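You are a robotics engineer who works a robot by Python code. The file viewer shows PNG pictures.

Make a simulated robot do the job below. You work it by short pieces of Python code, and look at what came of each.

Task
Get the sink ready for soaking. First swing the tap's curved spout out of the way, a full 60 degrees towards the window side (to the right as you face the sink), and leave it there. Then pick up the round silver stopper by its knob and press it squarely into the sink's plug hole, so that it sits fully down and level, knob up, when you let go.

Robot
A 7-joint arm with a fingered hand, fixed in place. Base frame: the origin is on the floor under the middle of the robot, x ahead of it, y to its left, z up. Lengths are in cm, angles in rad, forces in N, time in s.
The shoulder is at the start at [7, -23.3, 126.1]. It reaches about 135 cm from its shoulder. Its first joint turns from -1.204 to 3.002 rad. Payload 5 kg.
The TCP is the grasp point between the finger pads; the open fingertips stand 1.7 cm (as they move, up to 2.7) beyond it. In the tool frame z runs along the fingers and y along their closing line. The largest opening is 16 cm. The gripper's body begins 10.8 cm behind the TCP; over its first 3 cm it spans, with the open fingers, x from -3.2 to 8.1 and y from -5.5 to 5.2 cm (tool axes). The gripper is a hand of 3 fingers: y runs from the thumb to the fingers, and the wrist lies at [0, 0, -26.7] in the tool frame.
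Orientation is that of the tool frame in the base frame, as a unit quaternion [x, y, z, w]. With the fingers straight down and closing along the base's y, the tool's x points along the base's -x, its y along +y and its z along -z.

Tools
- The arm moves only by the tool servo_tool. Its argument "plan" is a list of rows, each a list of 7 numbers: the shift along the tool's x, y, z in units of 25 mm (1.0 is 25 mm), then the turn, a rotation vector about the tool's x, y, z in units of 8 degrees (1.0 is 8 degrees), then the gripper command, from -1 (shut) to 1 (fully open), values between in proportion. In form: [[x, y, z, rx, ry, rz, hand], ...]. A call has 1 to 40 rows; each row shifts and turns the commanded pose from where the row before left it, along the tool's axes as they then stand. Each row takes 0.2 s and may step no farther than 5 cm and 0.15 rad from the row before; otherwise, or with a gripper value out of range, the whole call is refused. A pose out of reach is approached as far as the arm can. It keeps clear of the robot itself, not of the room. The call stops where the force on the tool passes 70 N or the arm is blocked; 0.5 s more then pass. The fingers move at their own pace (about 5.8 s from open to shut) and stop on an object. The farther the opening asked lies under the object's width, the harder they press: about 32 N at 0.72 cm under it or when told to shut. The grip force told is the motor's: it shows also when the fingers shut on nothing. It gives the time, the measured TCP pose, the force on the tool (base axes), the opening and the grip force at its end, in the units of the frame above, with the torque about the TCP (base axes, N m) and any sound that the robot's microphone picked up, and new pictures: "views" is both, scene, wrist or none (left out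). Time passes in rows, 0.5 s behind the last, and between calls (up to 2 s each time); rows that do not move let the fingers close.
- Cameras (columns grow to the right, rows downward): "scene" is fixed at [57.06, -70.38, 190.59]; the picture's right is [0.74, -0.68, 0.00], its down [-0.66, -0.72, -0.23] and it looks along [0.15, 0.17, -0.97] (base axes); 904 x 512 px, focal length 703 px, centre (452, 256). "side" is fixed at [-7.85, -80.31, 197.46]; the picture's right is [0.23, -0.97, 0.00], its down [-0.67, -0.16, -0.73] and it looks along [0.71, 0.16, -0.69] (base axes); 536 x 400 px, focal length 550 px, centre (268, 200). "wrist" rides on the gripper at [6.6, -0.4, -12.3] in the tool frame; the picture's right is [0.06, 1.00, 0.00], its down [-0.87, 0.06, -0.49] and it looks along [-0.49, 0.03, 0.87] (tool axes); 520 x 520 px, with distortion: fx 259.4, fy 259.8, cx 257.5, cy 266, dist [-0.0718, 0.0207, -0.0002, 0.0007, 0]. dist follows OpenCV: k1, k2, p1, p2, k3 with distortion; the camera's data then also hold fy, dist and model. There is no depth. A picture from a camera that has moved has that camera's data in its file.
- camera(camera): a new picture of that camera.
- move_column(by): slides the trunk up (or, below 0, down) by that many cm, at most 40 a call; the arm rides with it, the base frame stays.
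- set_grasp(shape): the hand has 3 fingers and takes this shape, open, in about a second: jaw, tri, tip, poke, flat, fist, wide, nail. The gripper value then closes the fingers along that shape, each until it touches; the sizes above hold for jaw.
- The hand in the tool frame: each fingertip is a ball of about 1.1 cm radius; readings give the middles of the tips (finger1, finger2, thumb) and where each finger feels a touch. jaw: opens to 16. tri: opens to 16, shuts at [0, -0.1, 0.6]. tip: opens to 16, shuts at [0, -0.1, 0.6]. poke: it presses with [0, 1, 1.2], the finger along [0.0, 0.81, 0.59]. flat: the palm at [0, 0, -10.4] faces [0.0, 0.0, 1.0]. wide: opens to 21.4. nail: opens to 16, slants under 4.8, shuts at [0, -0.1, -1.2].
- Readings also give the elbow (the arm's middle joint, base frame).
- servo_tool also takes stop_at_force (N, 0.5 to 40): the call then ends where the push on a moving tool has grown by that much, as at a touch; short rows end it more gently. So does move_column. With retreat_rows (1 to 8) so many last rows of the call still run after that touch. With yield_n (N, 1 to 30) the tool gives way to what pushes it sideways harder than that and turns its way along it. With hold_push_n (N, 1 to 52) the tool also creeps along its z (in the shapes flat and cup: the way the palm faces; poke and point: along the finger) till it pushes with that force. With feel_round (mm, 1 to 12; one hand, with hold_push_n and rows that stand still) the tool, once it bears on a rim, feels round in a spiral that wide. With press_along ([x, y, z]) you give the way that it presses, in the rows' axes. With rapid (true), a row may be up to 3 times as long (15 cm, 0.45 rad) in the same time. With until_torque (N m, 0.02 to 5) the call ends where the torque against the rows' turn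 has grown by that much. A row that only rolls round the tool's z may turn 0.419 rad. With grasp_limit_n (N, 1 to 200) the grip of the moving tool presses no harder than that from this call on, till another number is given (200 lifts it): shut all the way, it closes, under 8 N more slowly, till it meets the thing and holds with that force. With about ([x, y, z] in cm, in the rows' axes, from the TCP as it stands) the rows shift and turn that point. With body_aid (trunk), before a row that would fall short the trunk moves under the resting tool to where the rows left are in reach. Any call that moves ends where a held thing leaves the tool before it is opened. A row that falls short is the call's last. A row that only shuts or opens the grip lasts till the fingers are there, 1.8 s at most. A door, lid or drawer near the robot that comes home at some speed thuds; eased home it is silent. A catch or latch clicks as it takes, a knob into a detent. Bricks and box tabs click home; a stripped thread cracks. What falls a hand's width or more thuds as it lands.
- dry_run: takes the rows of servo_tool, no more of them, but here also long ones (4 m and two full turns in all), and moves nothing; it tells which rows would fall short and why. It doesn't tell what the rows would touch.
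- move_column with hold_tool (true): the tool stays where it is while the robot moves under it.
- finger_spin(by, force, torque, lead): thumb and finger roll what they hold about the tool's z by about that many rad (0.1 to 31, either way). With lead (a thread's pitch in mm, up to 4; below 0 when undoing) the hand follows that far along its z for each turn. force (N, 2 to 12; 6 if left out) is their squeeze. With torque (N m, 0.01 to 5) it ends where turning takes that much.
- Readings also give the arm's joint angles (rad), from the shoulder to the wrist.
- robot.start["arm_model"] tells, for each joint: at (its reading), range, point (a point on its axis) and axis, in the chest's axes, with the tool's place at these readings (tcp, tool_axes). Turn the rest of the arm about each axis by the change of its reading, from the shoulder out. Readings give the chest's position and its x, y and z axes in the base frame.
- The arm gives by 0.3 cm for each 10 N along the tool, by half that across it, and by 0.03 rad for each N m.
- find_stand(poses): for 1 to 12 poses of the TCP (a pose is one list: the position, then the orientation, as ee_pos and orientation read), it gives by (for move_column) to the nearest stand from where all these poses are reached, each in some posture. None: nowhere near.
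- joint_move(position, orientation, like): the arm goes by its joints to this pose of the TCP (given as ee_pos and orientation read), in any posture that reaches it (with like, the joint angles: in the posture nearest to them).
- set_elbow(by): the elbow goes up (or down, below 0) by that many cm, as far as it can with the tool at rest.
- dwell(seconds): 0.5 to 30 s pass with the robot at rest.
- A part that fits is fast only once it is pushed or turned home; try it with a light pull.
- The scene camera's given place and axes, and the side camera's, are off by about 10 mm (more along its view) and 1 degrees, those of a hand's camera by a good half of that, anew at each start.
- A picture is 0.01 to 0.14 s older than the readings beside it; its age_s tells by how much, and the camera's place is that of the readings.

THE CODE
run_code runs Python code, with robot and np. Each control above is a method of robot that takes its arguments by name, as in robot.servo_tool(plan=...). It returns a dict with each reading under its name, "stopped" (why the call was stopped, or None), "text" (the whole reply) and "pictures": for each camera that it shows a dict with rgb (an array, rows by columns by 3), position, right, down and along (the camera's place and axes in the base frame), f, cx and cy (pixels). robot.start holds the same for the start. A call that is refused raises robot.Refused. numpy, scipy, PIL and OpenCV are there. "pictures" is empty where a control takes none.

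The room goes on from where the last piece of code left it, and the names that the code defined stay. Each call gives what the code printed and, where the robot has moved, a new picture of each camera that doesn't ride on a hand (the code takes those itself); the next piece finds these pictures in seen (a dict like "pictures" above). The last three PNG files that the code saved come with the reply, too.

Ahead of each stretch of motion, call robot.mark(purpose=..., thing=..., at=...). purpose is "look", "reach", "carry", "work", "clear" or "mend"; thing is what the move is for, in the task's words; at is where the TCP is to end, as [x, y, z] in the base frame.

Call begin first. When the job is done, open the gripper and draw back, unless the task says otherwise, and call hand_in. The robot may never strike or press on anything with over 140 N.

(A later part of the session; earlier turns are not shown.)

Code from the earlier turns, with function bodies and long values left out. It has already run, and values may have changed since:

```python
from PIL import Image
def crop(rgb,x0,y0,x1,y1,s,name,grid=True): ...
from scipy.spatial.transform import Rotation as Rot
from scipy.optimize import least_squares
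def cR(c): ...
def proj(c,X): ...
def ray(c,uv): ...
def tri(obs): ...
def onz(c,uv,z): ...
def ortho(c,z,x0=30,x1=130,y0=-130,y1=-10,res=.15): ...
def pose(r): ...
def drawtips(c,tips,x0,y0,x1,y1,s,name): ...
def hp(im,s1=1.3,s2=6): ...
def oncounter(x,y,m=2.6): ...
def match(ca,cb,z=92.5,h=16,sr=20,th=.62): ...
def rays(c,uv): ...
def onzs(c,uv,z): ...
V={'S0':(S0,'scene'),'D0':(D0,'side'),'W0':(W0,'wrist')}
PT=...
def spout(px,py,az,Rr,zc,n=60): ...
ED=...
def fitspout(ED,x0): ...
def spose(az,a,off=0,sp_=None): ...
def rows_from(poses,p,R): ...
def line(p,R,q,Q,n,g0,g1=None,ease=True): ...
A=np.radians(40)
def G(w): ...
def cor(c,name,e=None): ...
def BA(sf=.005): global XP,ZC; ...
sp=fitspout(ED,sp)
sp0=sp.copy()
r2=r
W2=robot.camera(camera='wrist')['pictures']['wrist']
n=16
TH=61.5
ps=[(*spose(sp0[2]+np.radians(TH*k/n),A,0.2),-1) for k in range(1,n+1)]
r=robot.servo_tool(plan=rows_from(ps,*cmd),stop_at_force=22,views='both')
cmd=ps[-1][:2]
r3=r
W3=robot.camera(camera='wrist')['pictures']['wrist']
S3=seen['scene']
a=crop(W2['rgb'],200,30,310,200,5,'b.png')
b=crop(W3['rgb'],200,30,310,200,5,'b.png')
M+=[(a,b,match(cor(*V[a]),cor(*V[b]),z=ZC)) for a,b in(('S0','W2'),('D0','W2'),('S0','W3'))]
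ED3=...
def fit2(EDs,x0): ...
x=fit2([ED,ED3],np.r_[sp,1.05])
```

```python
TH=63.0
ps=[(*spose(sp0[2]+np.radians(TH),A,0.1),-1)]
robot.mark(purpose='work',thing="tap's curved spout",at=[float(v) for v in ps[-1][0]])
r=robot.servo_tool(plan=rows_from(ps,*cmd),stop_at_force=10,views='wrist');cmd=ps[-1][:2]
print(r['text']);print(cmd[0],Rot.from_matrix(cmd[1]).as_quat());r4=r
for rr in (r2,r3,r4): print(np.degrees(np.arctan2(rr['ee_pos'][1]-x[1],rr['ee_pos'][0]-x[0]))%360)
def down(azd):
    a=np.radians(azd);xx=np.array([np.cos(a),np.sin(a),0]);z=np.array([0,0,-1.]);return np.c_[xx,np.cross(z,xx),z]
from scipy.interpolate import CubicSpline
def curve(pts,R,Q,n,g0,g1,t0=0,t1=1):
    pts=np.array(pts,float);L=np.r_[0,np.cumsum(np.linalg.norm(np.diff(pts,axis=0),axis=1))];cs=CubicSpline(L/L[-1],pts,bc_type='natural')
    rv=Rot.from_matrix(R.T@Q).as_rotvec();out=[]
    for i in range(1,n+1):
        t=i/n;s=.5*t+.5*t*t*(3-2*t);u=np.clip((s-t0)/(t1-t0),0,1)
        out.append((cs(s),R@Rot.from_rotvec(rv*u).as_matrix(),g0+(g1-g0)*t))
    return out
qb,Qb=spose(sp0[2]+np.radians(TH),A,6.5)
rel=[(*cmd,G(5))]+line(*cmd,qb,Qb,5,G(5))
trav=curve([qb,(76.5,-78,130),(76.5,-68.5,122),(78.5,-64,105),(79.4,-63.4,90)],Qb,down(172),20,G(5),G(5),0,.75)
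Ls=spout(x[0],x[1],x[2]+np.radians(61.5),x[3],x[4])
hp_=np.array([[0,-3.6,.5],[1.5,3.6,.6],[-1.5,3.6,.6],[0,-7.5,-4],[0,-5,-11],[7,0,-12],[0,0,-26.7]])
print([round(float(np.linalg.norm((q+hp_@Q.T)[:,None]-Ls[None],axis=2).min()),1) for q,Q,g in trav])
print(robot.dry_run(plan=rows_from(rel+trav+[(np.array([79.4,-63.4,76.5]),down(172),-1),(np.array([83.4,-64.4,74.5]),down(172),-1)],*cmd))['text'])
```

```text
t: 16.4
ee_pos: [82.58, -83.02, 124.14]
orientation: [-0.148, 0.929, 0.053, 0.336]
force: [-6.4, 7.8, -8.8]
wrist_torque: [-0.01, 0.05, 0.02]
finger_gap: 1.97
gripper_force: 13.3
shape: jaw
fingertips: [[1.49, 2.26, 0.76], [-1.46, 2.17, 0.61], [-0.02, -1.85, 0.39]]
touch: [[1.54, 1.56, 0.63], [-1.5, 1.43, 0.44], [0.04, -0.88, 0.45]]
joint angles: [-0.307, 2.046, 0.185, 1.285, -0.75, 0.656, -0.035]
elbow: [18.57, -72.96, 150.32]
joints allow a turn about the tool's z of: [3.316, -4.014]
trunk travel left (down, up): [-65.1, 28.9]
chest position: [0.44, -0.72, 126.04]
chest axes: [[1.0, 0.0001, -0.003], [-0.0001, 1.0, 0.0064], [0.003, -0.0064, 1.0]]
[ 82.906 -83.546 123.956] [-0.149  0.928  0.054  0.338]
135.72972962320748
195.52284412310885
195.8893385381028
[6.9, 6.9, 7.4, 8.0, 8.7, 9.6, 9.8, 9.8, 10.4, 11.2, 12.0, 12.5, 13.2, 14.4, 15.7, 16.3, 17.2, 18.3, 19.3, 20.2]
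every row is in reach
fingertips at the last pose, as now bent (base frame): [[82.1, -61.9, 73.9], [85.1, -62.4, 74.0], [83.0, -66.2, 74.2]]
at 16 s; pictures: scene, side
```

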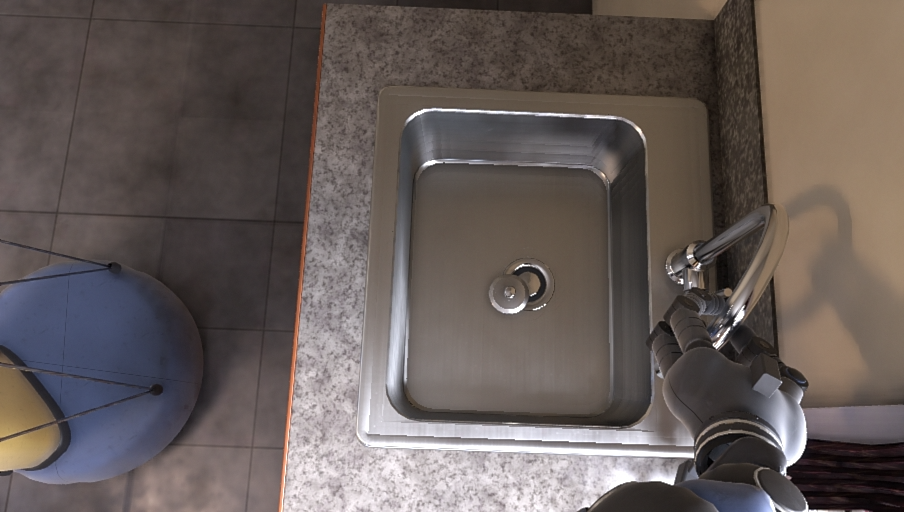

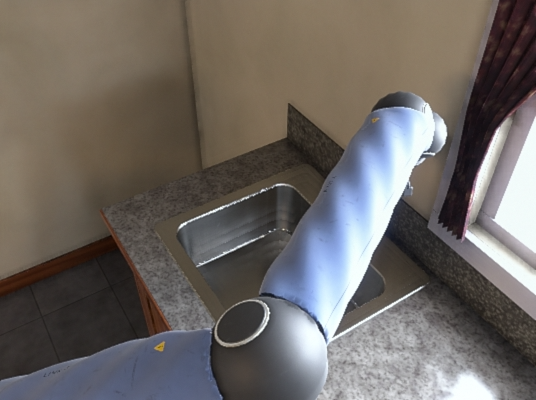

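```python
robot.mark(purpose='clear',thing="tap's curved spout",at=[float(v) for v in qb])
r=robot.servo_tool(plan=rows_from(rel,*cmd));cmd=rel[-1][:2];print(r['text'],cmd[0])
assert r['stopped'] is None and r['finger_gap']>4
robot.mark(purpose='reach',thing="round silver stopper",at=[79.4,-63.4,77.0])
r=robot.servo_tool(plan=rows_from(trav,*cmd),views='both');cmd=trav[-1][:2]
print(r['text']);print(cmd[0],Rot.from_matrix(cmd[1]).as_quat());r5=r
W5=robot.camera(camera='wrist')['pictures']['wrist']
Image.fromarray(W5['rgb']).resize((1040,1040),Image.BICUBIC).save('c.png')
```

```text
t: 20.0
ee_pos: [78.77, -84.85, 129.02]
orientation: [-0.149, 0.928, 0.054, 0.338]
force: [-0.4, -0.9, -0.8]
wrist_torque: [0.0, -0.03, 0.03]
finger_gap: 4.76
gripper_force: 0.1
shape: jaw
fingertips: [[1.39, 3.6, 0.62], [-1.46, 3.44, 0.71], [0.03, -3.69, 0.47]]
joint angles: [-0.182, 2.063, 0.117, 1.276, -0.829, 0.712, -0.082]
elbow: [15.56, -72.57, 152.05]
joints allow a turn about the tool's z of: [3.316, -4.014]
trunk travel left (down, up): [-65.1, 28.9]
chest position: [0.39, -0.77, 126.04]
chest axes: [[1.0, 0.0001, -0.0026], [-0.0001, 1.0, 0.0067], [0.0026, -0.0067, 1.0]] [ 78.999 -84.835 128.859]
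t: 25.1
ee_pos: [79.25, -63.33, 90.19]
orientation: [0.071, 0.997, 0.0, 0.0]
force: [0.0, 0.0, 0.7]
wrist_torque: [0.0, 0.0, 0.01]
finger_gap: 4.82
gripper_force: 0.0
shape: jaw
fingertips: [[1.39, 3.6, 0.62], [-1.46, 3.44, 0.71], [0.03, -3.69, 0.47]]
joint angles: [-0.902, 2.325, 0.339, 1.494, -0.89, 0.482, 0.714]
elbow: [39.88, -63.09, 147.87]
joints allow a turn about the tool's z of: [2.443, -3.84]
trunk travel left (down, up): [-65.1, 28.9]
chest position: [0.56, -0.73, 125.99]
chest axes: [[1.0, 0.0, -0.0043], [0.0, 1.0, 0.0055], [0.0043, -0.0055, 1.0]]
[ 79.4 -63.4  90. ] [ 0.07   0.998 -0.    -0.   ]
at 25 s; pictures: scene, side, c.png
```

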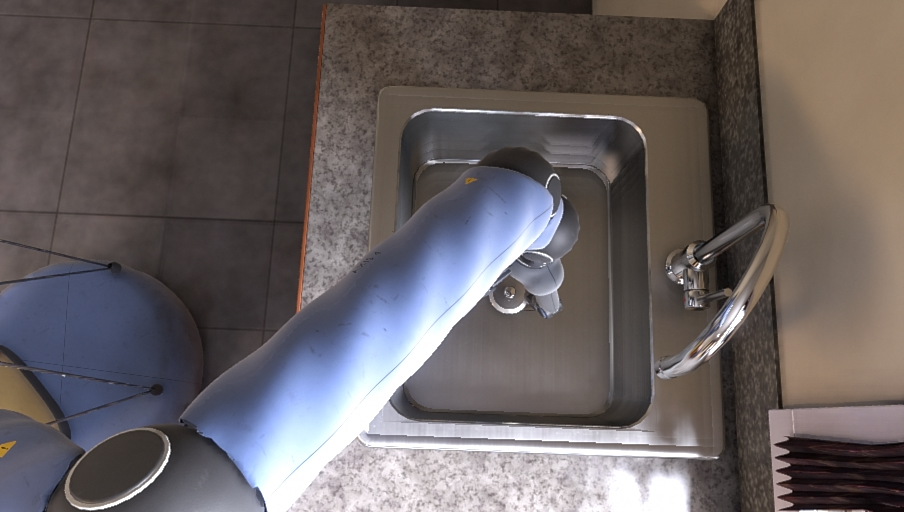

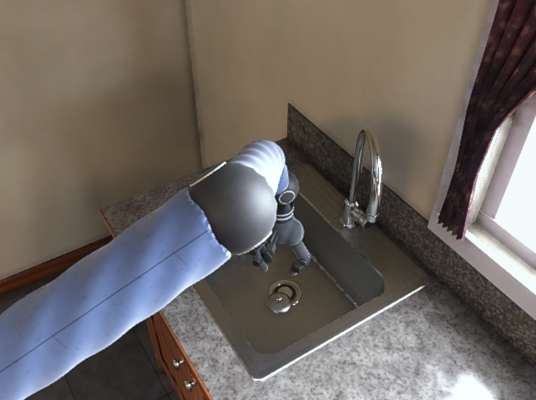

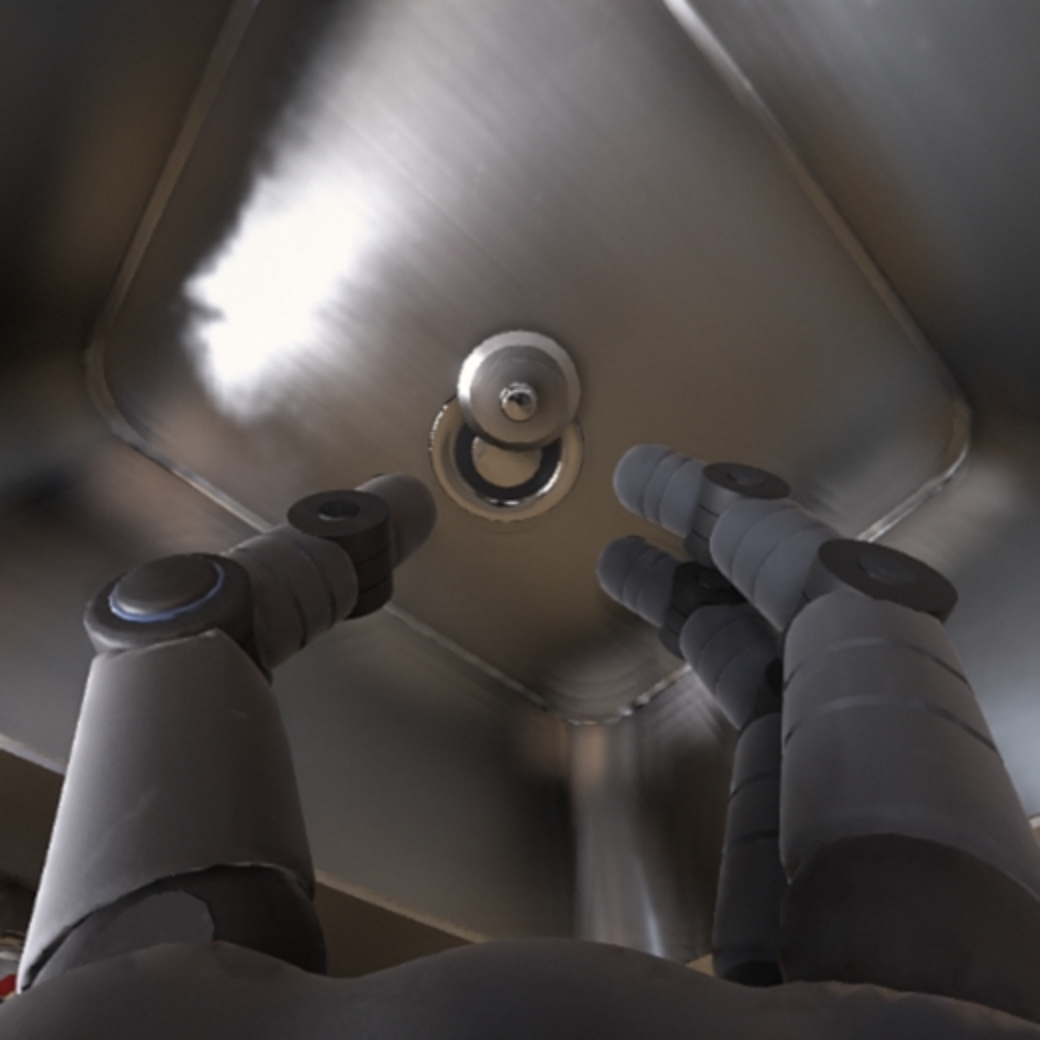

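```python
def avg(cam,n=6):
    cs=[robot.camera(camera=cam)['pictures'][cam] for _ in range(n)];c=dict(cs[-1]);c['rgb']=np.mean([k['rgb'] for k in cs],0).round().astype(np.uint8);return c
W5=avg('wrist');D5=avg('side');S5=avg('scene');V['W5']=(W5,'wrist');print(W5['position'])
crop(W5['rgb'],205,158,305,268,9,'a.png')
crop(D5['rgb'],255,272,310,322,16,'b.png')
crop(S5['rgb'],645,300,765,390,8,'c.png');
```

```text
[ 72.72 -62.63 102.49]
at 25 s; pictures: a.png, b.png, c.png
```

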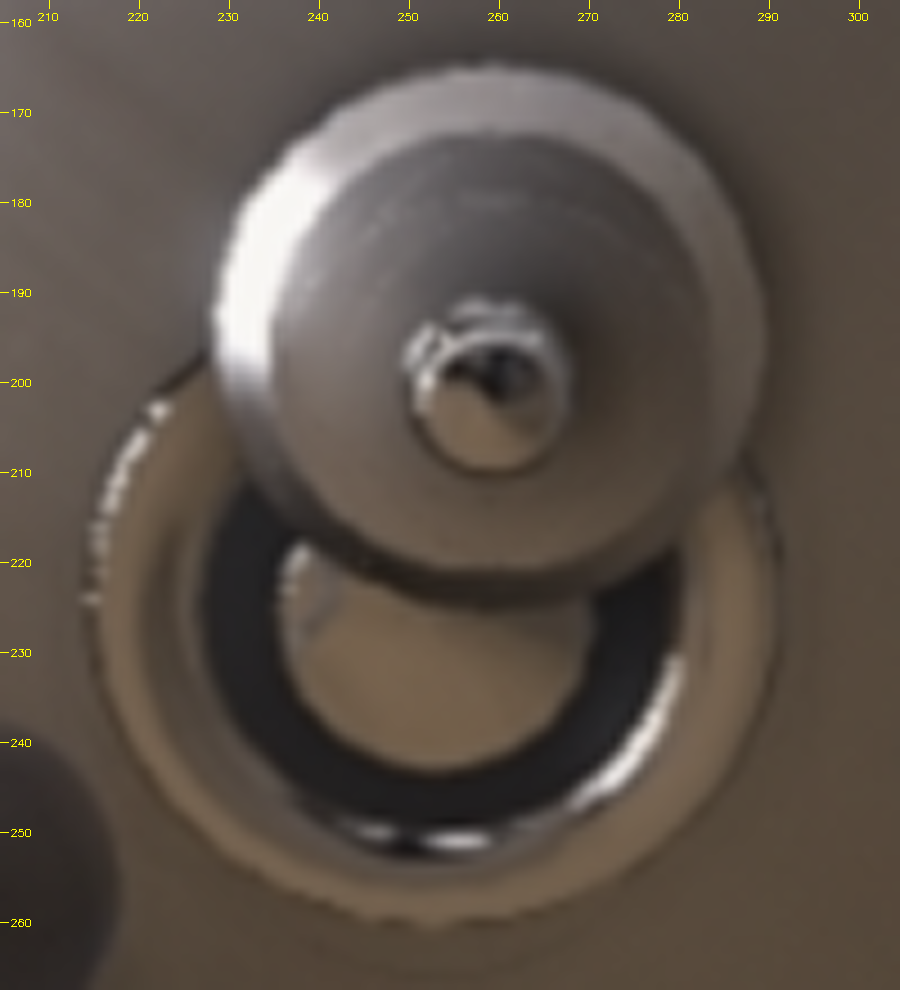

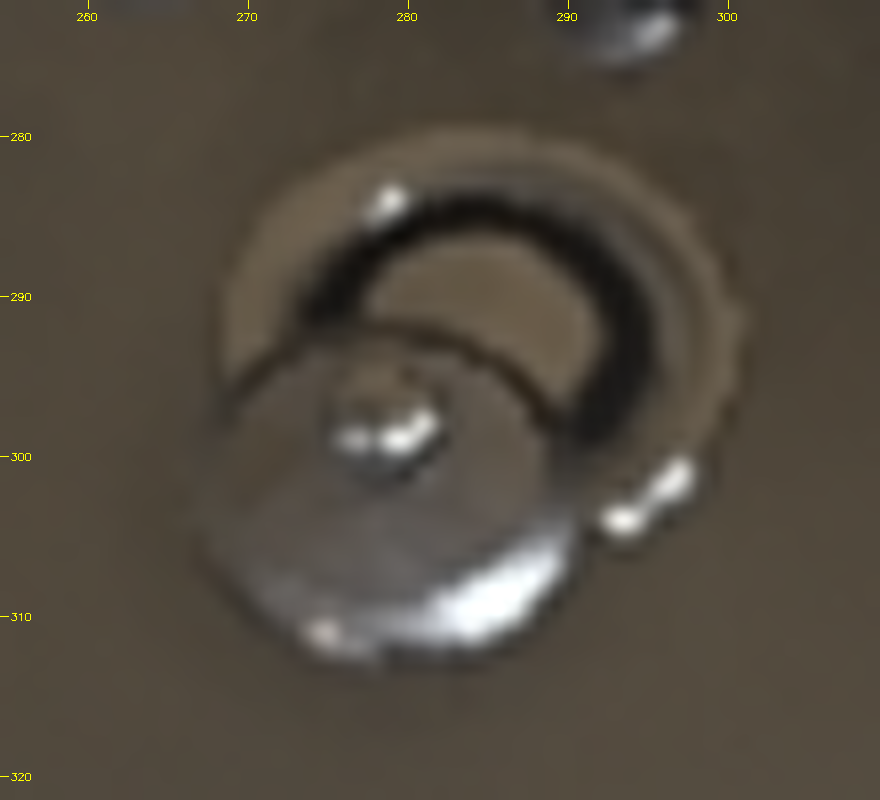

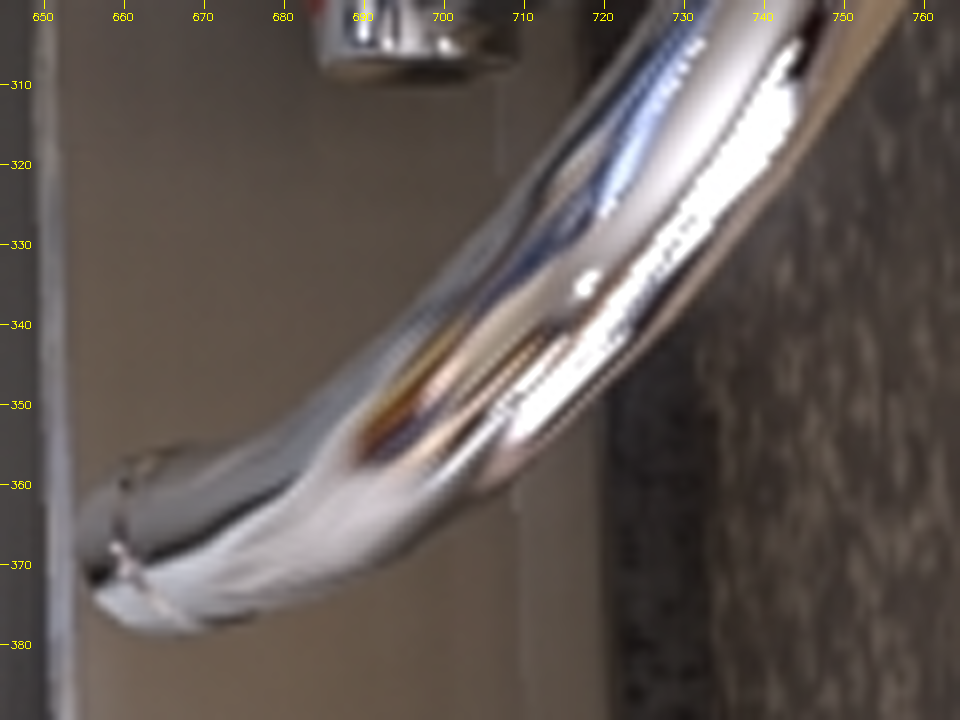

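```python
def px(l,x0,y0,s): return np.array(l,float)/s+[x0-.5,y0-.5]
w=lambda l:px(l,205,158,9);s_=lambda l:px(l,470,240,9);d_=lambda l:px(l,255,272,16)
CI={'so':{'W5':w([(495,65),(600,85),(700,160),(750,245),(767,340),(745,450),(690,530),(590,590),(490,608),(400,592),(310,540),(245,460),(215,340),(235,220),(310,135),(400,82)]),
 'S0':s_([(350,308),(450,340),(510,405),(532,490),(505,585),(440,645),(350,667),(260,642),(195,575),(168,480),(190,395),(250,335)]),
 'D0':d_([(225,405),(300,345),(380,327),(480,355),(555,420),(575,500),(540,590),(470,640),(380,655),(280,630),(205,555),(190,490)])},
'si':{'W5':w([(490,132),(600,160),(680,240),(710,345),(685,460),(600,545),(490,572),(400,555),(320,495),(275,380),(280,280),(335,188),(410,145)]),
 'S0':s_([(350,338),(450,380),(497,480),(460,575),(355,620),(255,580),(212,480),(250,380)]),'D0':d_([(380,347),(480,375),(545,470),(500,560),(380,603),(280,570)])},
'fl':{'W5':w([(200,360),(140,420),(95,520),(87,620),(110,730),(170,825),(280,900),(430,930),(560,905),(680,830),(750,730),(780,610),(765,500)]),
 'S0':s_([(300,295),(350,215),(430,172),(525,160),(620,182),(700,235),(750,320),(765,410),(745,500),(700,565),(520,635)]),
 'D0':d_([(222,370),(235,270),(300,185),(380,142),(475,125),(590,145),(690,215),(745,330),(725,430),(640,530)])},
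'bl':{'W5':w([(240,485),(205,560),(203,640),(230,720),(300,805),(430,850),(650,735),(683,630),(680,550)]),
 'S0':s_([(390,300),(440,258),(515,238),(600,260),(660,315),(688,400),(665,485),(610,538),(540,558)]),'D0':d_([(300,310),(360,230),(470,195),(580,230),(655,340),(620,445)])},
'in':{'W5':w([(278,600),(300,690),(360,752),(435,770),(520,748),(575,690),(595,625)]),'S0':s_([(440,320),(515,283),(590,310),(635,395),(610,470)]),'D0':d_([(362,310),(410,252),(480,235),(560,265),(605,340),(575,415)])}}
def fitc(obs,x0,tilt=False,verbose=True):
    def f(x):
        n=np.array([x[4],x[5],1.]) if tilt else np.array([0,0,1.]);r=[]
        for v,e in obs.items():
            c=cor(*V[v]);d=rays(c,e);t=((x[:3]-c['position'])@n)/(d@n);q=c['position']+d*t[:,None]
            r+=list((np.linalg.norm(q-x[:3],axis=1)-x[3])*c['f']/t)
        return np.array(r)
    s=least_squares(f,np.r_[x0[:4],0,0] if tilt else x0[:4]);
    if verbose:print(s.x,np.abs(s.fun).mean().round(2))
    return s.x
for k,o in CI.items():
    print(k);fitc(o,[81,-64,75,3]);fitc(o,[81,-64,75,3],True)
PT['knob']['W5']=tuple(w([(490,402)])[0]);PT['knob']['D0']=(278.5,296.3)
print(tri([(cor(*V[v]),uv) for v,uv in PT['knob'].items()]))
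ED5={'S0':list(px([(655,0),(560,150),(430,300),(280,422),(895,0),(800,160),(690,300),(560,440),(400,553),(270,610)],645,300,8))+ED3['S0']}
fit2([ED,ED5],x);fit2([{'S0':ED['S0'],'D0':ED['D0']},ED5],x);
```

```text
so
[ 79.701 -63.298  74.224   3.399] 0.31
[ 79.705 -63.307  74.232   3.408   0.02   -0.03 ] 0.29
si
[ 79.697 -63.304  74.761   2.695] 0.22
[ 79.688 -63.308  74.784   2.687  -0.017  -0.025] 0.21
fl
[ 83.278 -64.3    74.181   4.569] 0.26
[ 83.271 -64.265  74.029   4.577  -0.045   0.046] 0.21
bl
[ 83.244 -64.216  74.215   3.155] 0.68
[ 83.306 -64.213  73.483   3.19   -0.569  -0.038] 0.58
in
[ 83.324 -64.258  74.047   2.11 ] 0.25
[ 83.284 -64.263  73.83    2.116  -0.235  -0.07 ] 0.14
(array([ 79.469, -63.411,  76.973]), [array([-0.2, -0. ]), array([0.2, 0.4]), array([0.5, 0.7]), array([-1.2, -1. ])])
[ 97.781 -78.695   2.362   9.536 116.576   1.097   1.045] 135.36099292905828 [59.89] 0.07793241199256694
[ 97.794 -78.718   2.354   9.463 116.532   1.106   1.055] 134.9000528284637 [60.445] 0.05609669041891145
at 25 s; pictures: none, as the robot has not moved
```

```python
def go(q,Q,n,g0,g1=None,**k):
    global cmd,r
    r=robot.servo_tool(plan=rows_from(line(*cmd,np.array(q,float),Q,n,g0,g1),*cmd),**k);cmd=(np.array(q,float),Q);print(r['text']);return r
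robot.mark(purpose='reach',thing="round silver stopper's knob",at=[79.7,-63.3,76.6])
r6=go([79.75,-63.35,81],down(172),6,G(5))
W6=avg('wrist');V['W6']=(W6,'wrist');print(W6['position'])
crop(W6['rgb'],190,175,320,325,7,'a.png')
D6=avg('side');crop(D6['rgb'],245,250,325,322,12,'b.png');
```

```text
t: 26.8
ee_pos: [79.69, -63.34, 81.18]
orientation: [0.071, 0.997, 0.0, -0.001]
force: [-0.4, 0.6, -1.0]
wrist_torque: [0.02, -0.01, 0.01]
finger_gap: 4.82
gripper_force: 0.0
shape: jaw
fingertips: [[1.39, 3.6, 0.62], [-1.46, 3.44, 0.71], [0.03, -3.69, 0.47]]
joint angles: [-1.051, 2.327, 0.363, 1.452, -0.792, 0.426, 0.74]
elbow: [43.09, -63.35, 142.39]
joints allow a turn about the tool's z of: [2.269, -4.014]
trunk travel left (down, up): [-65.1, 28.9]
chest position: [0.6, -0.73, 125.99]
chest axes: [[1.0, 0.0, -0.0046], [0.0, 1.0, 0.0056], [0.0046, -0.0056, 1.0]]
[ 73.02 -62.75  93.5 ]
at 27 s; pictures: scene, side, a.png, b.png
```

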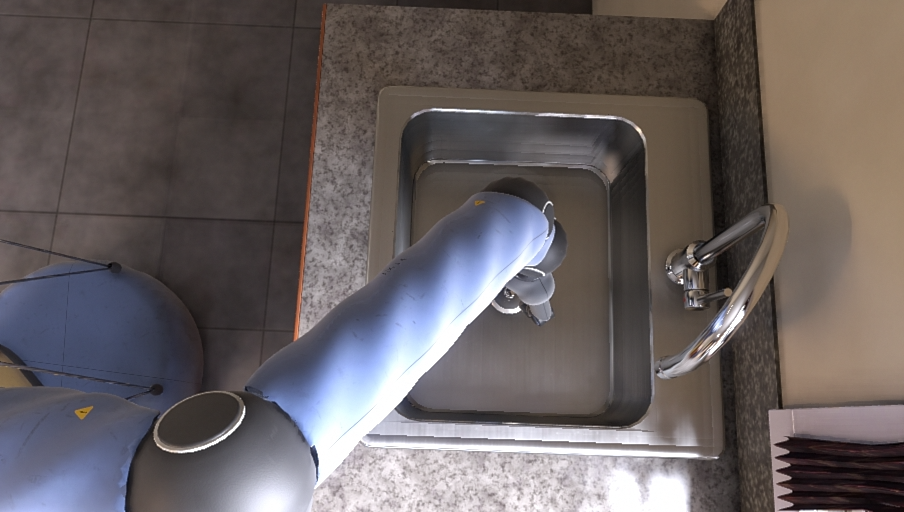

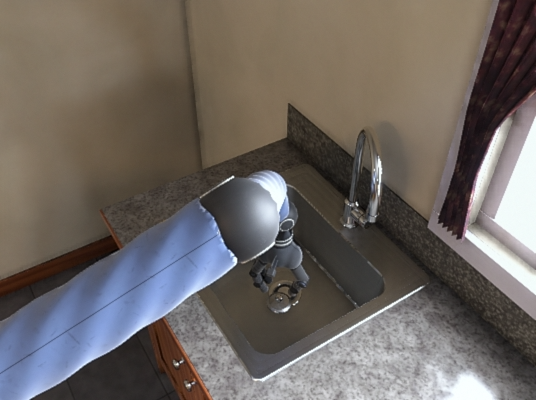

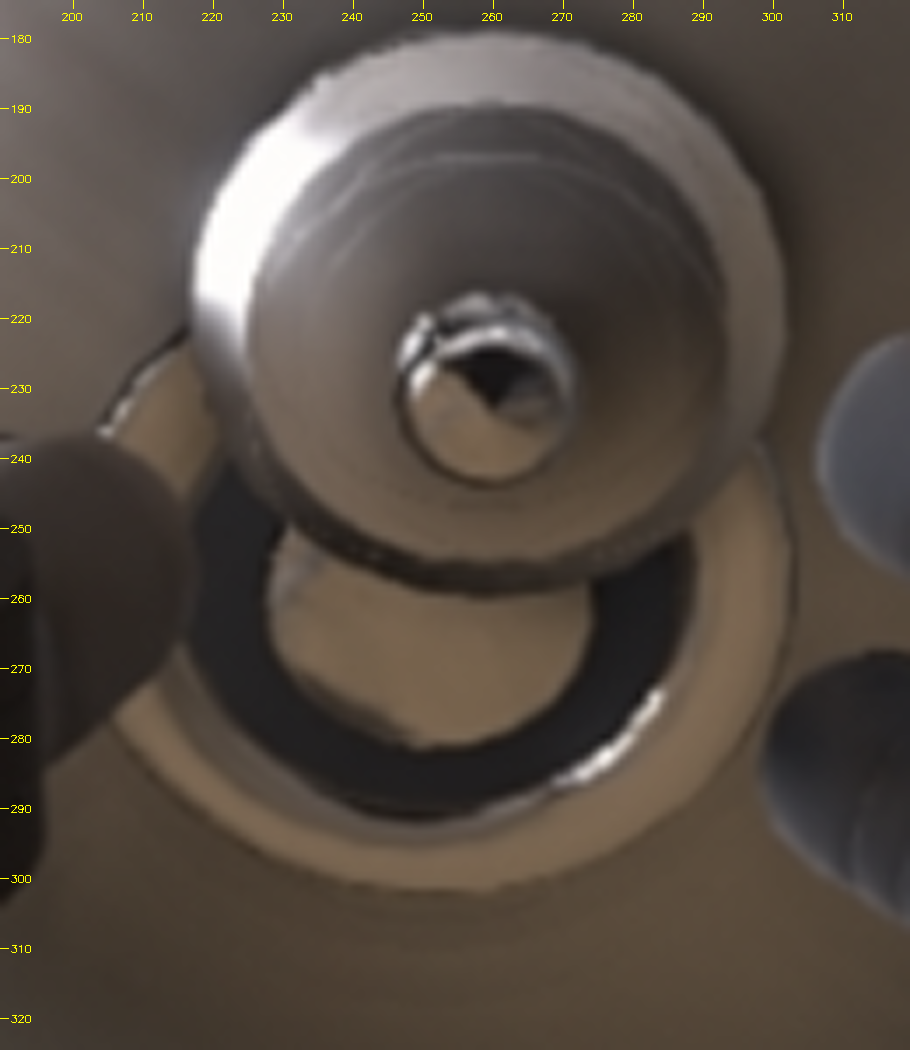

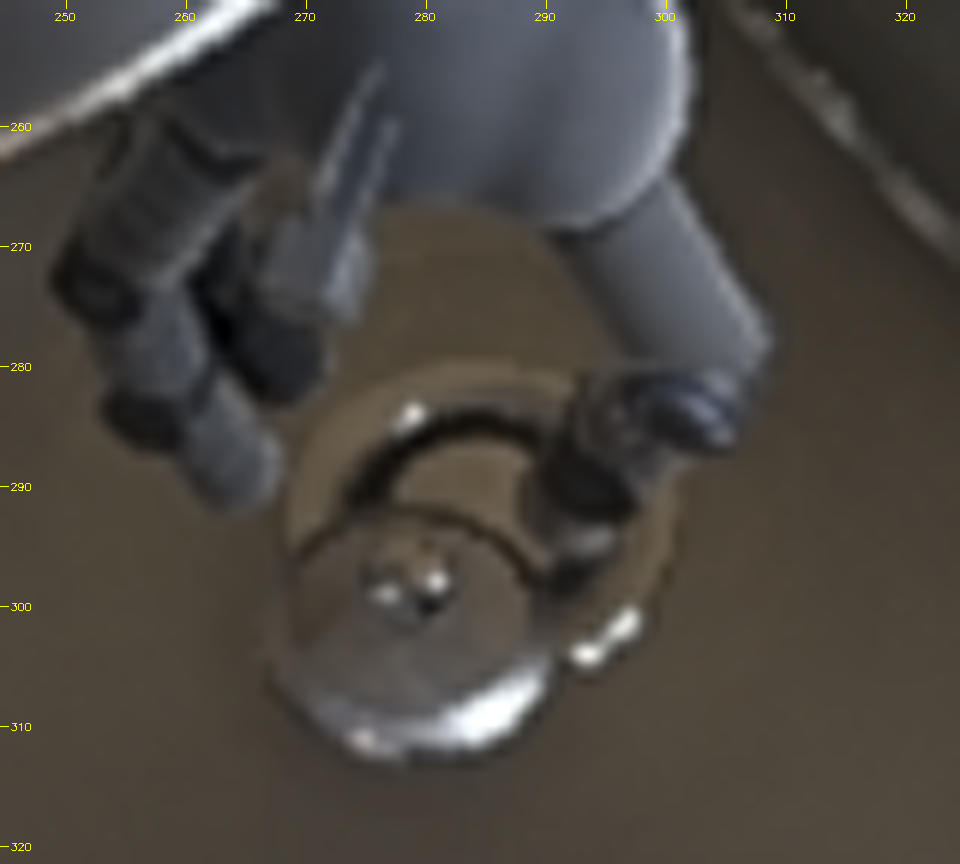

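```python
w6=lambda l:px(l,190,175,7)
CI['so']['W6']=w6([(490,30),(600,50),(700,110),(765,200),(788,320),(765,430),(690,530),(590,580),(480,597),(380,578),(290,520),(220,420),(191,290),(212,190),(280,108),(380,50)])
CI['si']['W6']=w6([(490,101),(600,125),(690,210),(728,330),(700,450),(600,540),(480,563),(380,542),(300,485),(248,350),(268,245),(340,150),(410,112)])
CI['fl']['W6']=w6([(185,335),(135,380),(100,430),(110,720),(190,805),(300,865),(430,890),(560,875),(680,810),(760,710),(795,590),(780,490)])
CI['in']['W6']=w6([(268,600),(285,670),(420,748),(500,735),(560,690),(592,615),(285,530)])
CI['bl']['W6']=w6([(230,465),(195,530),(190,660),(240,745),(330,805),(420,820),(520,800),(630,735),(685,650),(697,570)])
CI['kt']={'W6':w6([(490,345),(548,365),(570,415),(545,465),(490,485),(435,465),(410,410),(435,365)]),'W5':w([(490,473),(420,405),(560,405),(490,338),(440,452),(540,452)]),'S0':s_([(362,420),(410,468),(362,516),(318,468)]),'D0':d_([(385,358),(425,392),(345,392),(385,424)])}
CI['kb']={'W6':w6([(485,290),(425,315),(398,365),(545,312),(572,360)]),'W5':w([(490,297),(403,360),(572,380),(430,320),(550,322)])}
FC={}
for k,o in CI.items():
    print(k);FC[k]=fitc(o,[81,-64,75,3] if k[0]!='k' else [79.6,-63.3,76,.8])
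    if k in('so','si','fl','in'):fitc(o,FC[k],True);fitc({v:o[v] for v in('W5','W6')},FC[k])
PT['knob']['W6']=tuple(w6([(492,410)])[0]);print(tri([(cor(*V[v]),uv) for v,uv in PT['knob'].items()]))
p6,R6=pose(r6);tips6=p6+np.array(r6['fingertips'])@R6.T
drawtips(cor(D6,'side'),tips6,245,250,325,322,12,'b.png');drawtips(cor(W6,'wrist'),tips6,160,175,360,325,5,'a.png')
for v in('W5','W6','S0','D0'):
    print(v,[onz(cor(*V[v]),PT['knob'][v],z)[:2] for z in(76,76.4,76.8)])
```

```text
so
[ 79.665 -63.328  74.321   3.403] 0.35
[ 79.661 -63.344  74.351   3.407   0.012  -0.039] 0.32
[ 79.735 -63.326  74.142   3.435] 0.39
si
[ 79.655 -63.348  74.81    2.71 ] 0.36
[ 79.65  -63.345  74.789   2.693  -0.044   0.01 ] 0.36
[ 79.774 -63.356  74.469   2.759] 0.38
fl
[ 83.357 -64.31   73.864   4.596] 0.37
[ 83.357 -64.309  73.863   4.597   0.      0.001] 0.37
[ 83.67  -64.355  73.243   4.72 ] 0.3
bl
[ 83.194 -64.233  74.36    3.15 ] 0.7
in
[ 83.357 -64.304  73.989   2.089] 0.35
[ 83.342 -64.283  73.78    2.098  -0.148   0.053] 0.31
[ 83.494 -64.322  73.736   2.102] 0.36
kt
[ 79.592 -63.352  76.911   0.794] 0.42
kb
[ 79.772 -63.387  75.377   0.99 ] 0.3
(array([ 79.477, -63.397,  76.963]), [array([-0.2, -0.1]), array([0.2, 0.4]), array([0.5, 0.7]), array([-1.1, -1. ]), array([-0.8, -0.1])])
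W5 [array([ 79.862, -63.309]), array([ 79.747, -63.303]), array([ 79.632, -63.297])]
W6 [array([ 79.892, -63.358]), array([ 79.725, -63.351]), array([ 79.559, -63.344])]
S0 [array([ 79.679, -63.375]), array([ 79.599, -63.401]), array([ 79.52 , -63.426])]
D0 [array([ 80.297, -63.186]), array([ 80.005, -63.242]), array([ 79.713, -63.298])]
at 27 s; pictures: b.png, a.png
```

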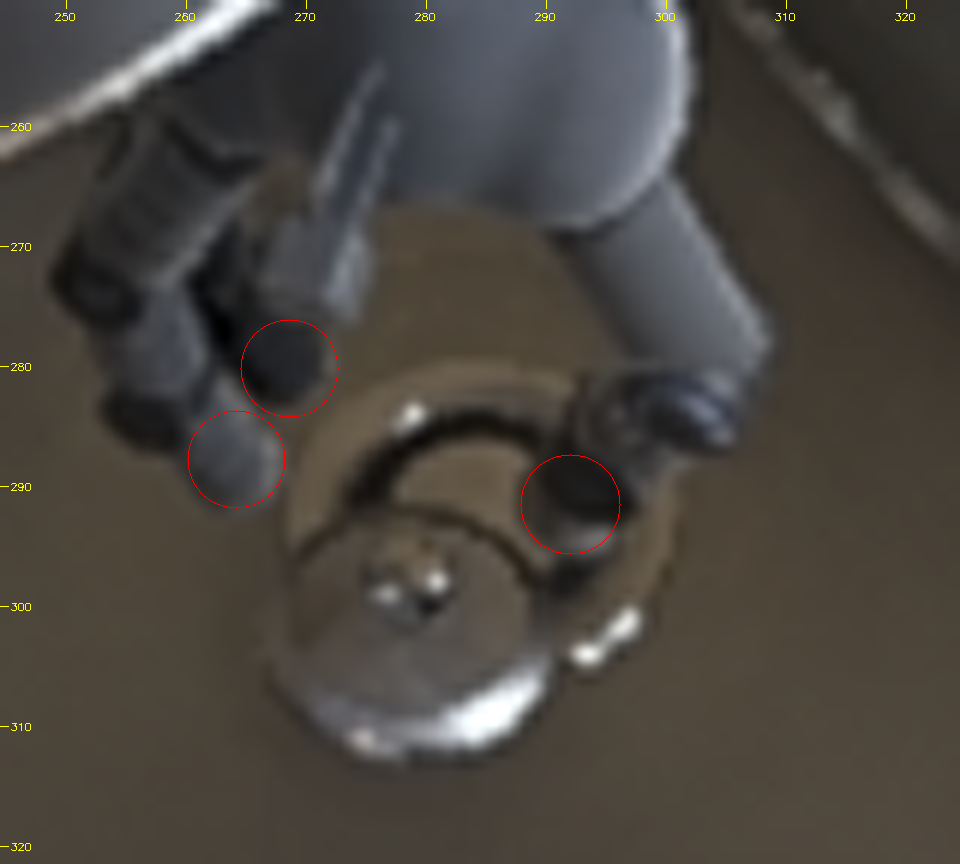

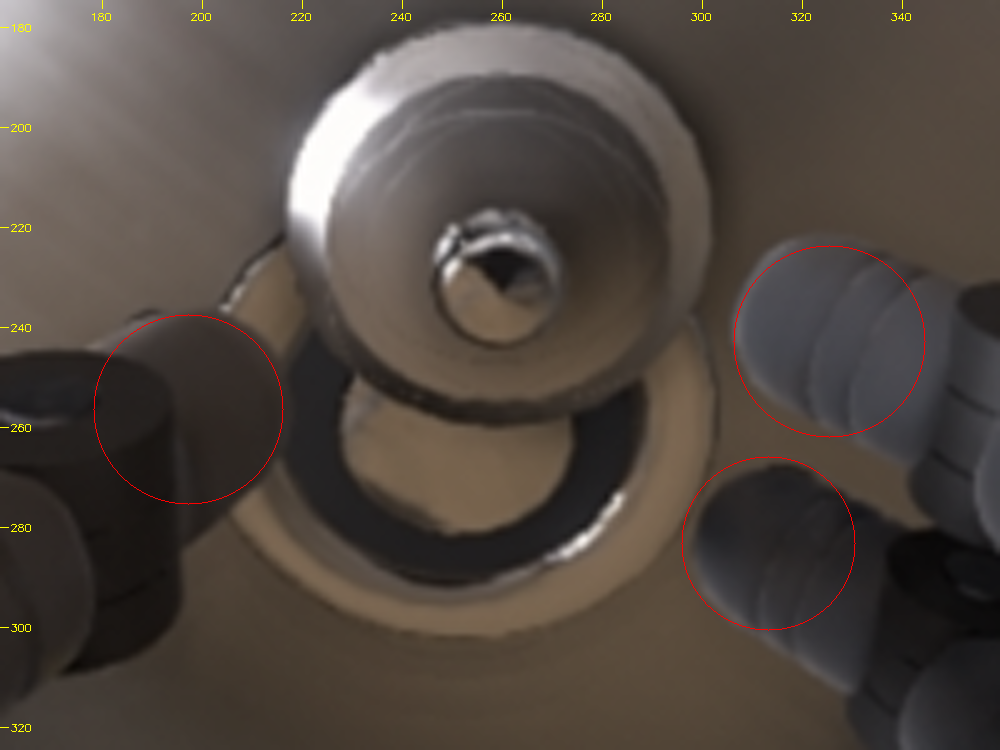

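```python
Qd=down(172);tgt=np.array([79.68,-63.68,77.2])
ps=line(*cmd,tgt,Qd,7,G(2.3))+[(tgt-[0,0,.1*k],Qd,G(2.3)) for k in range(1,15)]
r=robot.servo_tool(plan=rows_from(ps,*cmd),stop_at_force=2.5);print(r['text']);r7=r
W7=avg('wrist');V['W7']=(W7,'wrist')
crop(W7['rgb'],170,175,350,340,6,'a.png');
```

```text
t: 30.8
ee_pos: [79.64, -63.69, 76.54]
orientation: [0.071, 0.997, 0.0, 0.0]
force: [-0.6, 0.2, 0.3]
wrist_torque: [0.01, -0.01, 0.01]
finger_gap: 2.23
gripper_force: 0.0
shape: jaw
fingertips: [[1.58, 2.14, 0.6], [-1.52, 2.2, 0.7], [0.02, -2.37, 0.45]]
joint angles: [-1.129, 2.33, 0.375, 1.419, -0.742, 0.405, 0.747]
elbow: [44.45, -63.03, 139.65]
joints allow a turn about the tool's z of: [2.269, -4.014]
trunk travel left (down, up): [-65.0, 29.0]
chest position: [0.59, -0.72, 125.99]
chest axes: [[1.0, 0.0, -0.0045], [0.0, 1.0, 0.0055], [0.0045, -0.0055, 1.0]]
stopped in row 16: the force on the tool changed by as much as was asked; the commanded pose now lies on the row's line, as far along as the tool got
at 31 s; pictures: scene, side, a.png
```

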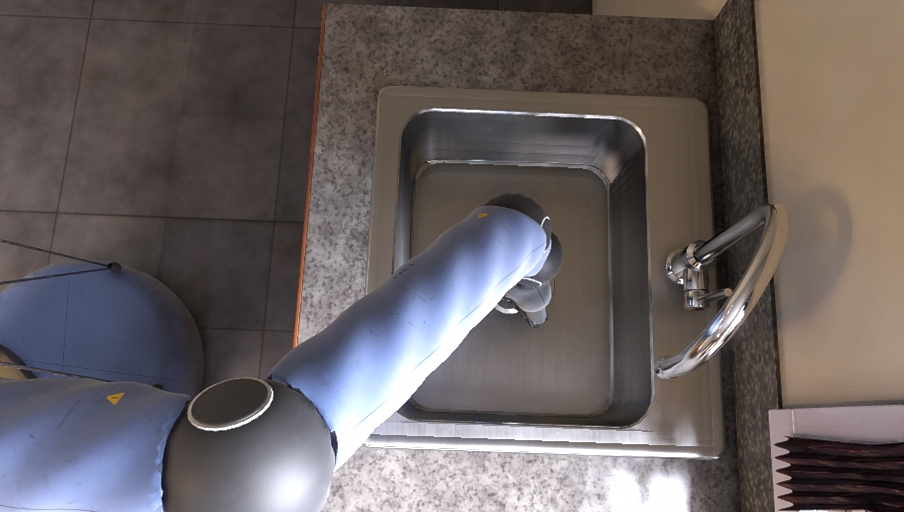

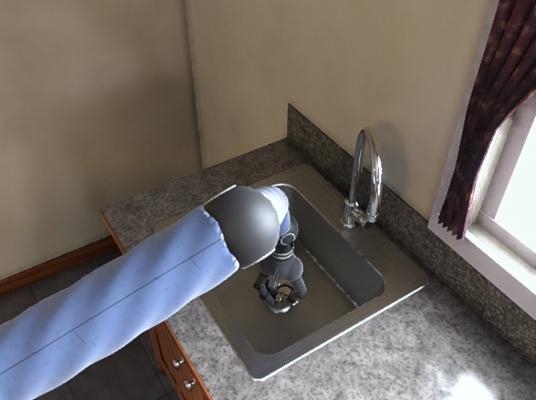

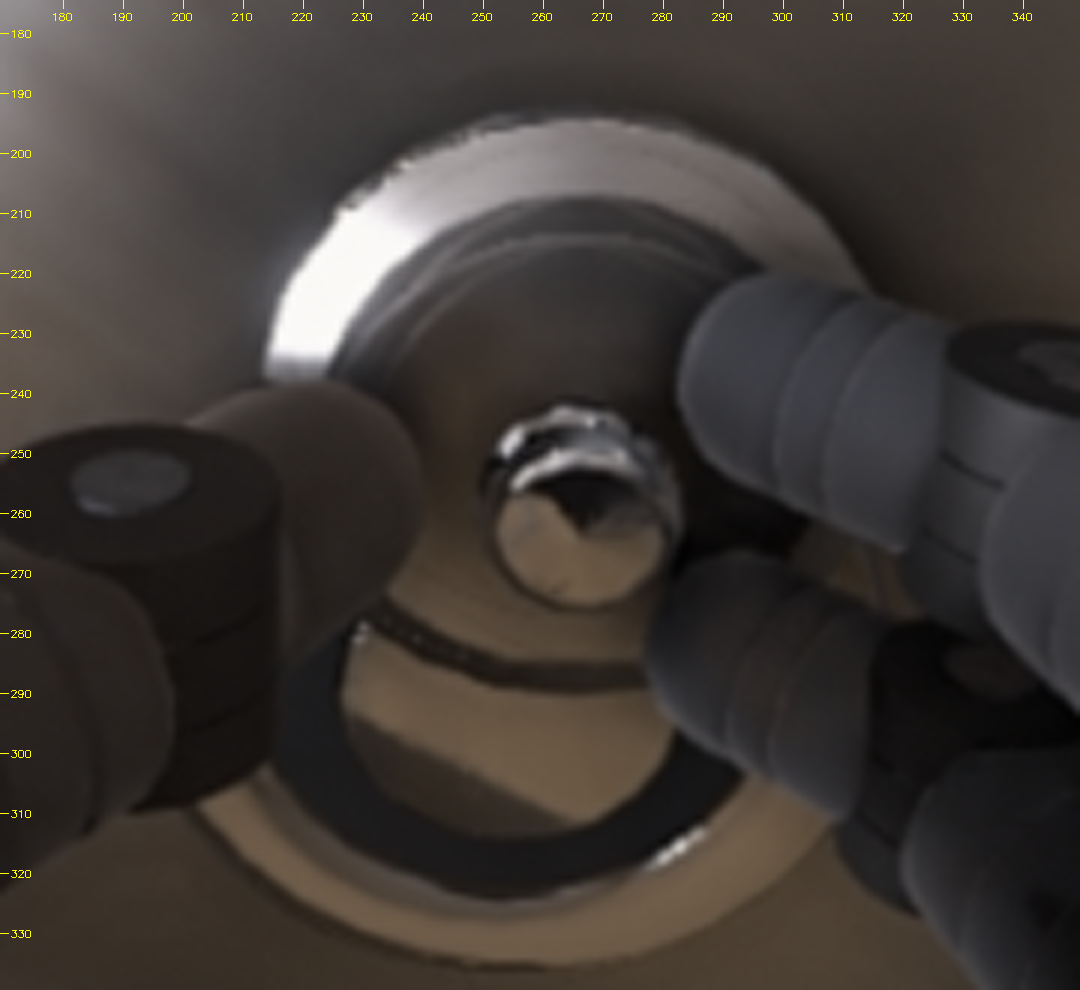

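```python
cmd=(np.array([79.68,-63.68,76.4]),Qd)
r=robot.servo_tool(plan=[[0,0,0,0,0,0,-1]]*3,grasp_limit_n=10);print(r['text']);r8=r
W8=avg('wrist');V['W8']=(W8,'wrist')
crop(W8['rgb'],170,175,350,340,6,'a.png');
```

```text
t: 32.3
ee_pos: [79.61, -63.57, 76.6]
orientation: [0.071, 0.997, 0.0, 0.0]
force: [0.5, 0.0, -0.6]
mean force: [-0.15, -0.13, 0.75]
wrist_torque: [0.03, -0.02, 0.02]
finger_gap: 0.84
gripper_force: 10.1
shape: jaw
fingertips: [[1.58, 1.45, 0.61], [-1.5, 1.33, 0.59], [0.02, -1.6, 0.54]]
touch: [[0.92, 0.89, 0.64], [-0.75, 0.92, 0.58], [0.1, -0.7, 0.55]]
joint angles: [-1.129, 2.33, 0.375, 1.421, -0.742, 0.405, 0.747]
elbow: [44.25, -63.27, 140.02]
joints allow a turn about the tool's z of: [2.269, -4.014]
trunk travel left (down, up): [-65.0, 29.0]
chest position: [0.59, -0.73, 125.99]
chest axes: [[1.0, 0.0, -0.0045], [0.0, 1.0, 0.0055], [0.0045, -0.0055, 1.0]]
at 32 s; pictures: scene, side, a.png
```

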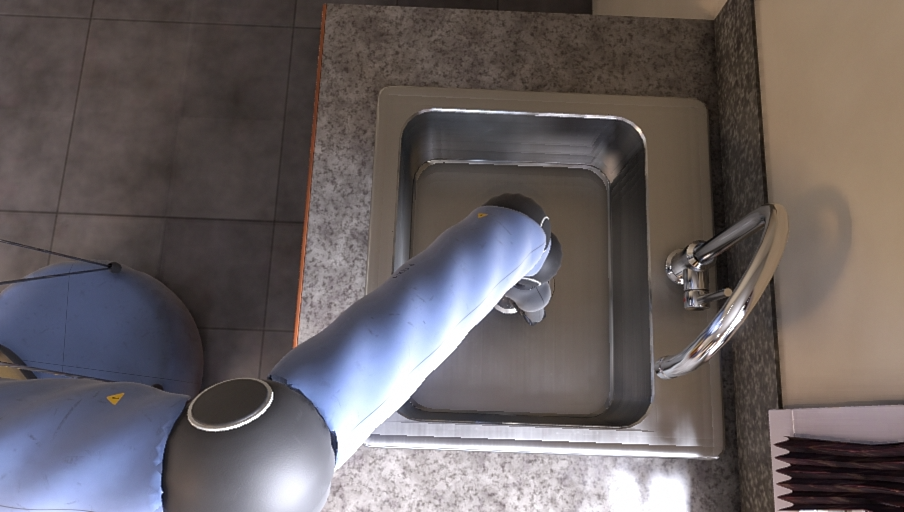

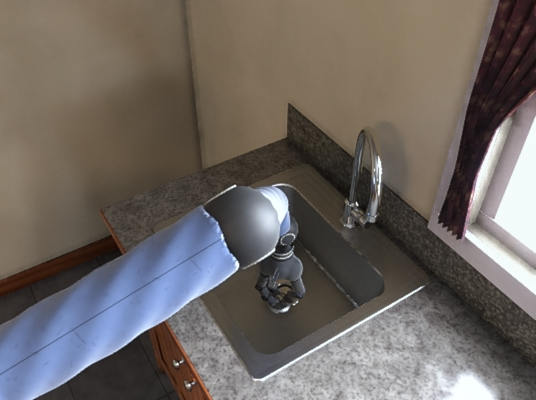

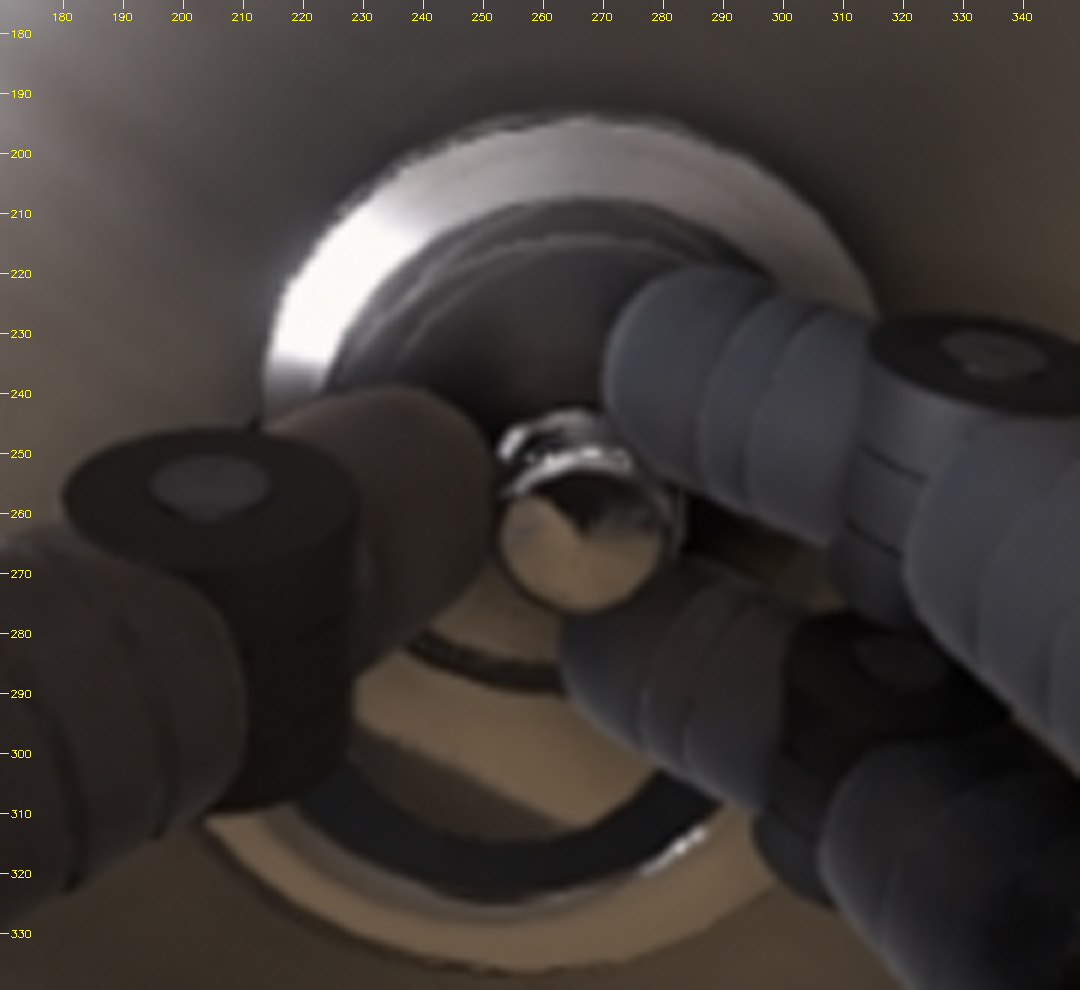

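```python
w7=lambda l:px(l,170,175,6)
CI['so']['W7']=w7([(265,365),(285,280),(340,207),(410,160),(490,127),(585,117),(690,133),(780,182),(840,240),(380,625),(450,668),(520,688),(590,692)])
CI['si']['W7']=w7([(330,370),(360,300),(420,240),(500,205),(585,195),(670,210),(740,250),(400,602),(470,645),(540,660),(610,662)])
CI['fl']['W7']=w7([(190,812),(260,885),(350,935),(440,960),(530,967),(630,950),(730,908),(810,850)])
CI['in']['W7']=w7([(343,690),(365,760),(430,815),(520,838),(600,818),(660,765),(352,630)])
CI['kt']['W7']=w7([(580,470),(645,490),(665,535),(640,585),(580,606),(520,585),(497,535),(525,488)])
PT['knob']['W7']=tuple(w7([(583,535)])[0])
for k,o in CI.items():
    print(k,end=' ');FC[k]=fitc(o,FC[k])
def cen(k,v,z):
    q=onzs(cor(*V[v]),CI[k][v],z)[:,:2]
    return least_squares(lambda c:np.r_[np.linalg.norm(q-c[:2],axis=1)-c[2],(c[2]-FC[k][3])*1],np.r_[FC[k][:2],FC[k][3]]).x
for v in('S0','W5','W6','W7','D0'):
    c=cor(*V[v]);d=np.array([79.65,-63.35,75.5])-c['position']
    print(v,'tan',d[:2]/-d[2],'knob-si',cen('kt',v,76.7)[:2]-cen('si',v,74.8)[:2],'so',cen('so',v,74.3),'si',cen('si',v,74.8),'fl',cen('fl',v,73.9),'in',cen('in',v,73.9))
```

```text
so [ 79.663 -63.333  74.311   3.408] 0.35
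si [ 79.674 -63.351  74.719   2.727] 0.38
fl [ 83.348 -64.305  73.886   4.594] 0.34
bl [ 83.194 -64.233  74.36    3.15 ] 0.7
in [ 83.301 -64.289  74.124   2.083] 0.39
kt [ 79.676 -63.347  76.675   0.786] 0.42
kb [ 79.772 -63.387  75.377   0.99 ] 0.3
S0 tan [0.198 0.064] knob-si [-0.094 -0.104] so [ 79.605 -63.351   3.407] si [ 79.651 -63.33    2.666] fl [ 83.278 -64.261   4.595] in [ 83.298 -64.291   2.113]
W5 tan [ 0.275 -0.016] knob-si [ 0.007 -0.007] so [ 79.71  -63.275   3.397] si [ 79.703 -63.295   2.706] fl [ 83.425 -64.323   4.607] in [ 83.426 -64.246   2.095]
W6 tan [ 0.392 -0.017] knob-si [0.022 0.012] so [ 79.668 -63.346   3.416] si [ 79.644 -63.379   2.724] fl [ 83.306 -64.313   4.577] in [ 83.429 -64.356   2.072]
W7 tan [0.52  0.001] knob-si [0.027 0.008] so [ 79.663 -63.34    3.413] si [ 79.626 -63.348   2.721] fl [ 83.337 -64.284   4.596] in [ 83.469 -64.282   2.119]
D0 tan [0.721 0.138] knob-si [0.287 0.083] so [ 79.628 -63.344   3.325] si [ 79.623 -63.357   2.664] fl [ 83.415 -64.319   4.605] in [ 83.411 -64.275   2.173]
at 32 s; pictures: none, as the robot has not moved
```

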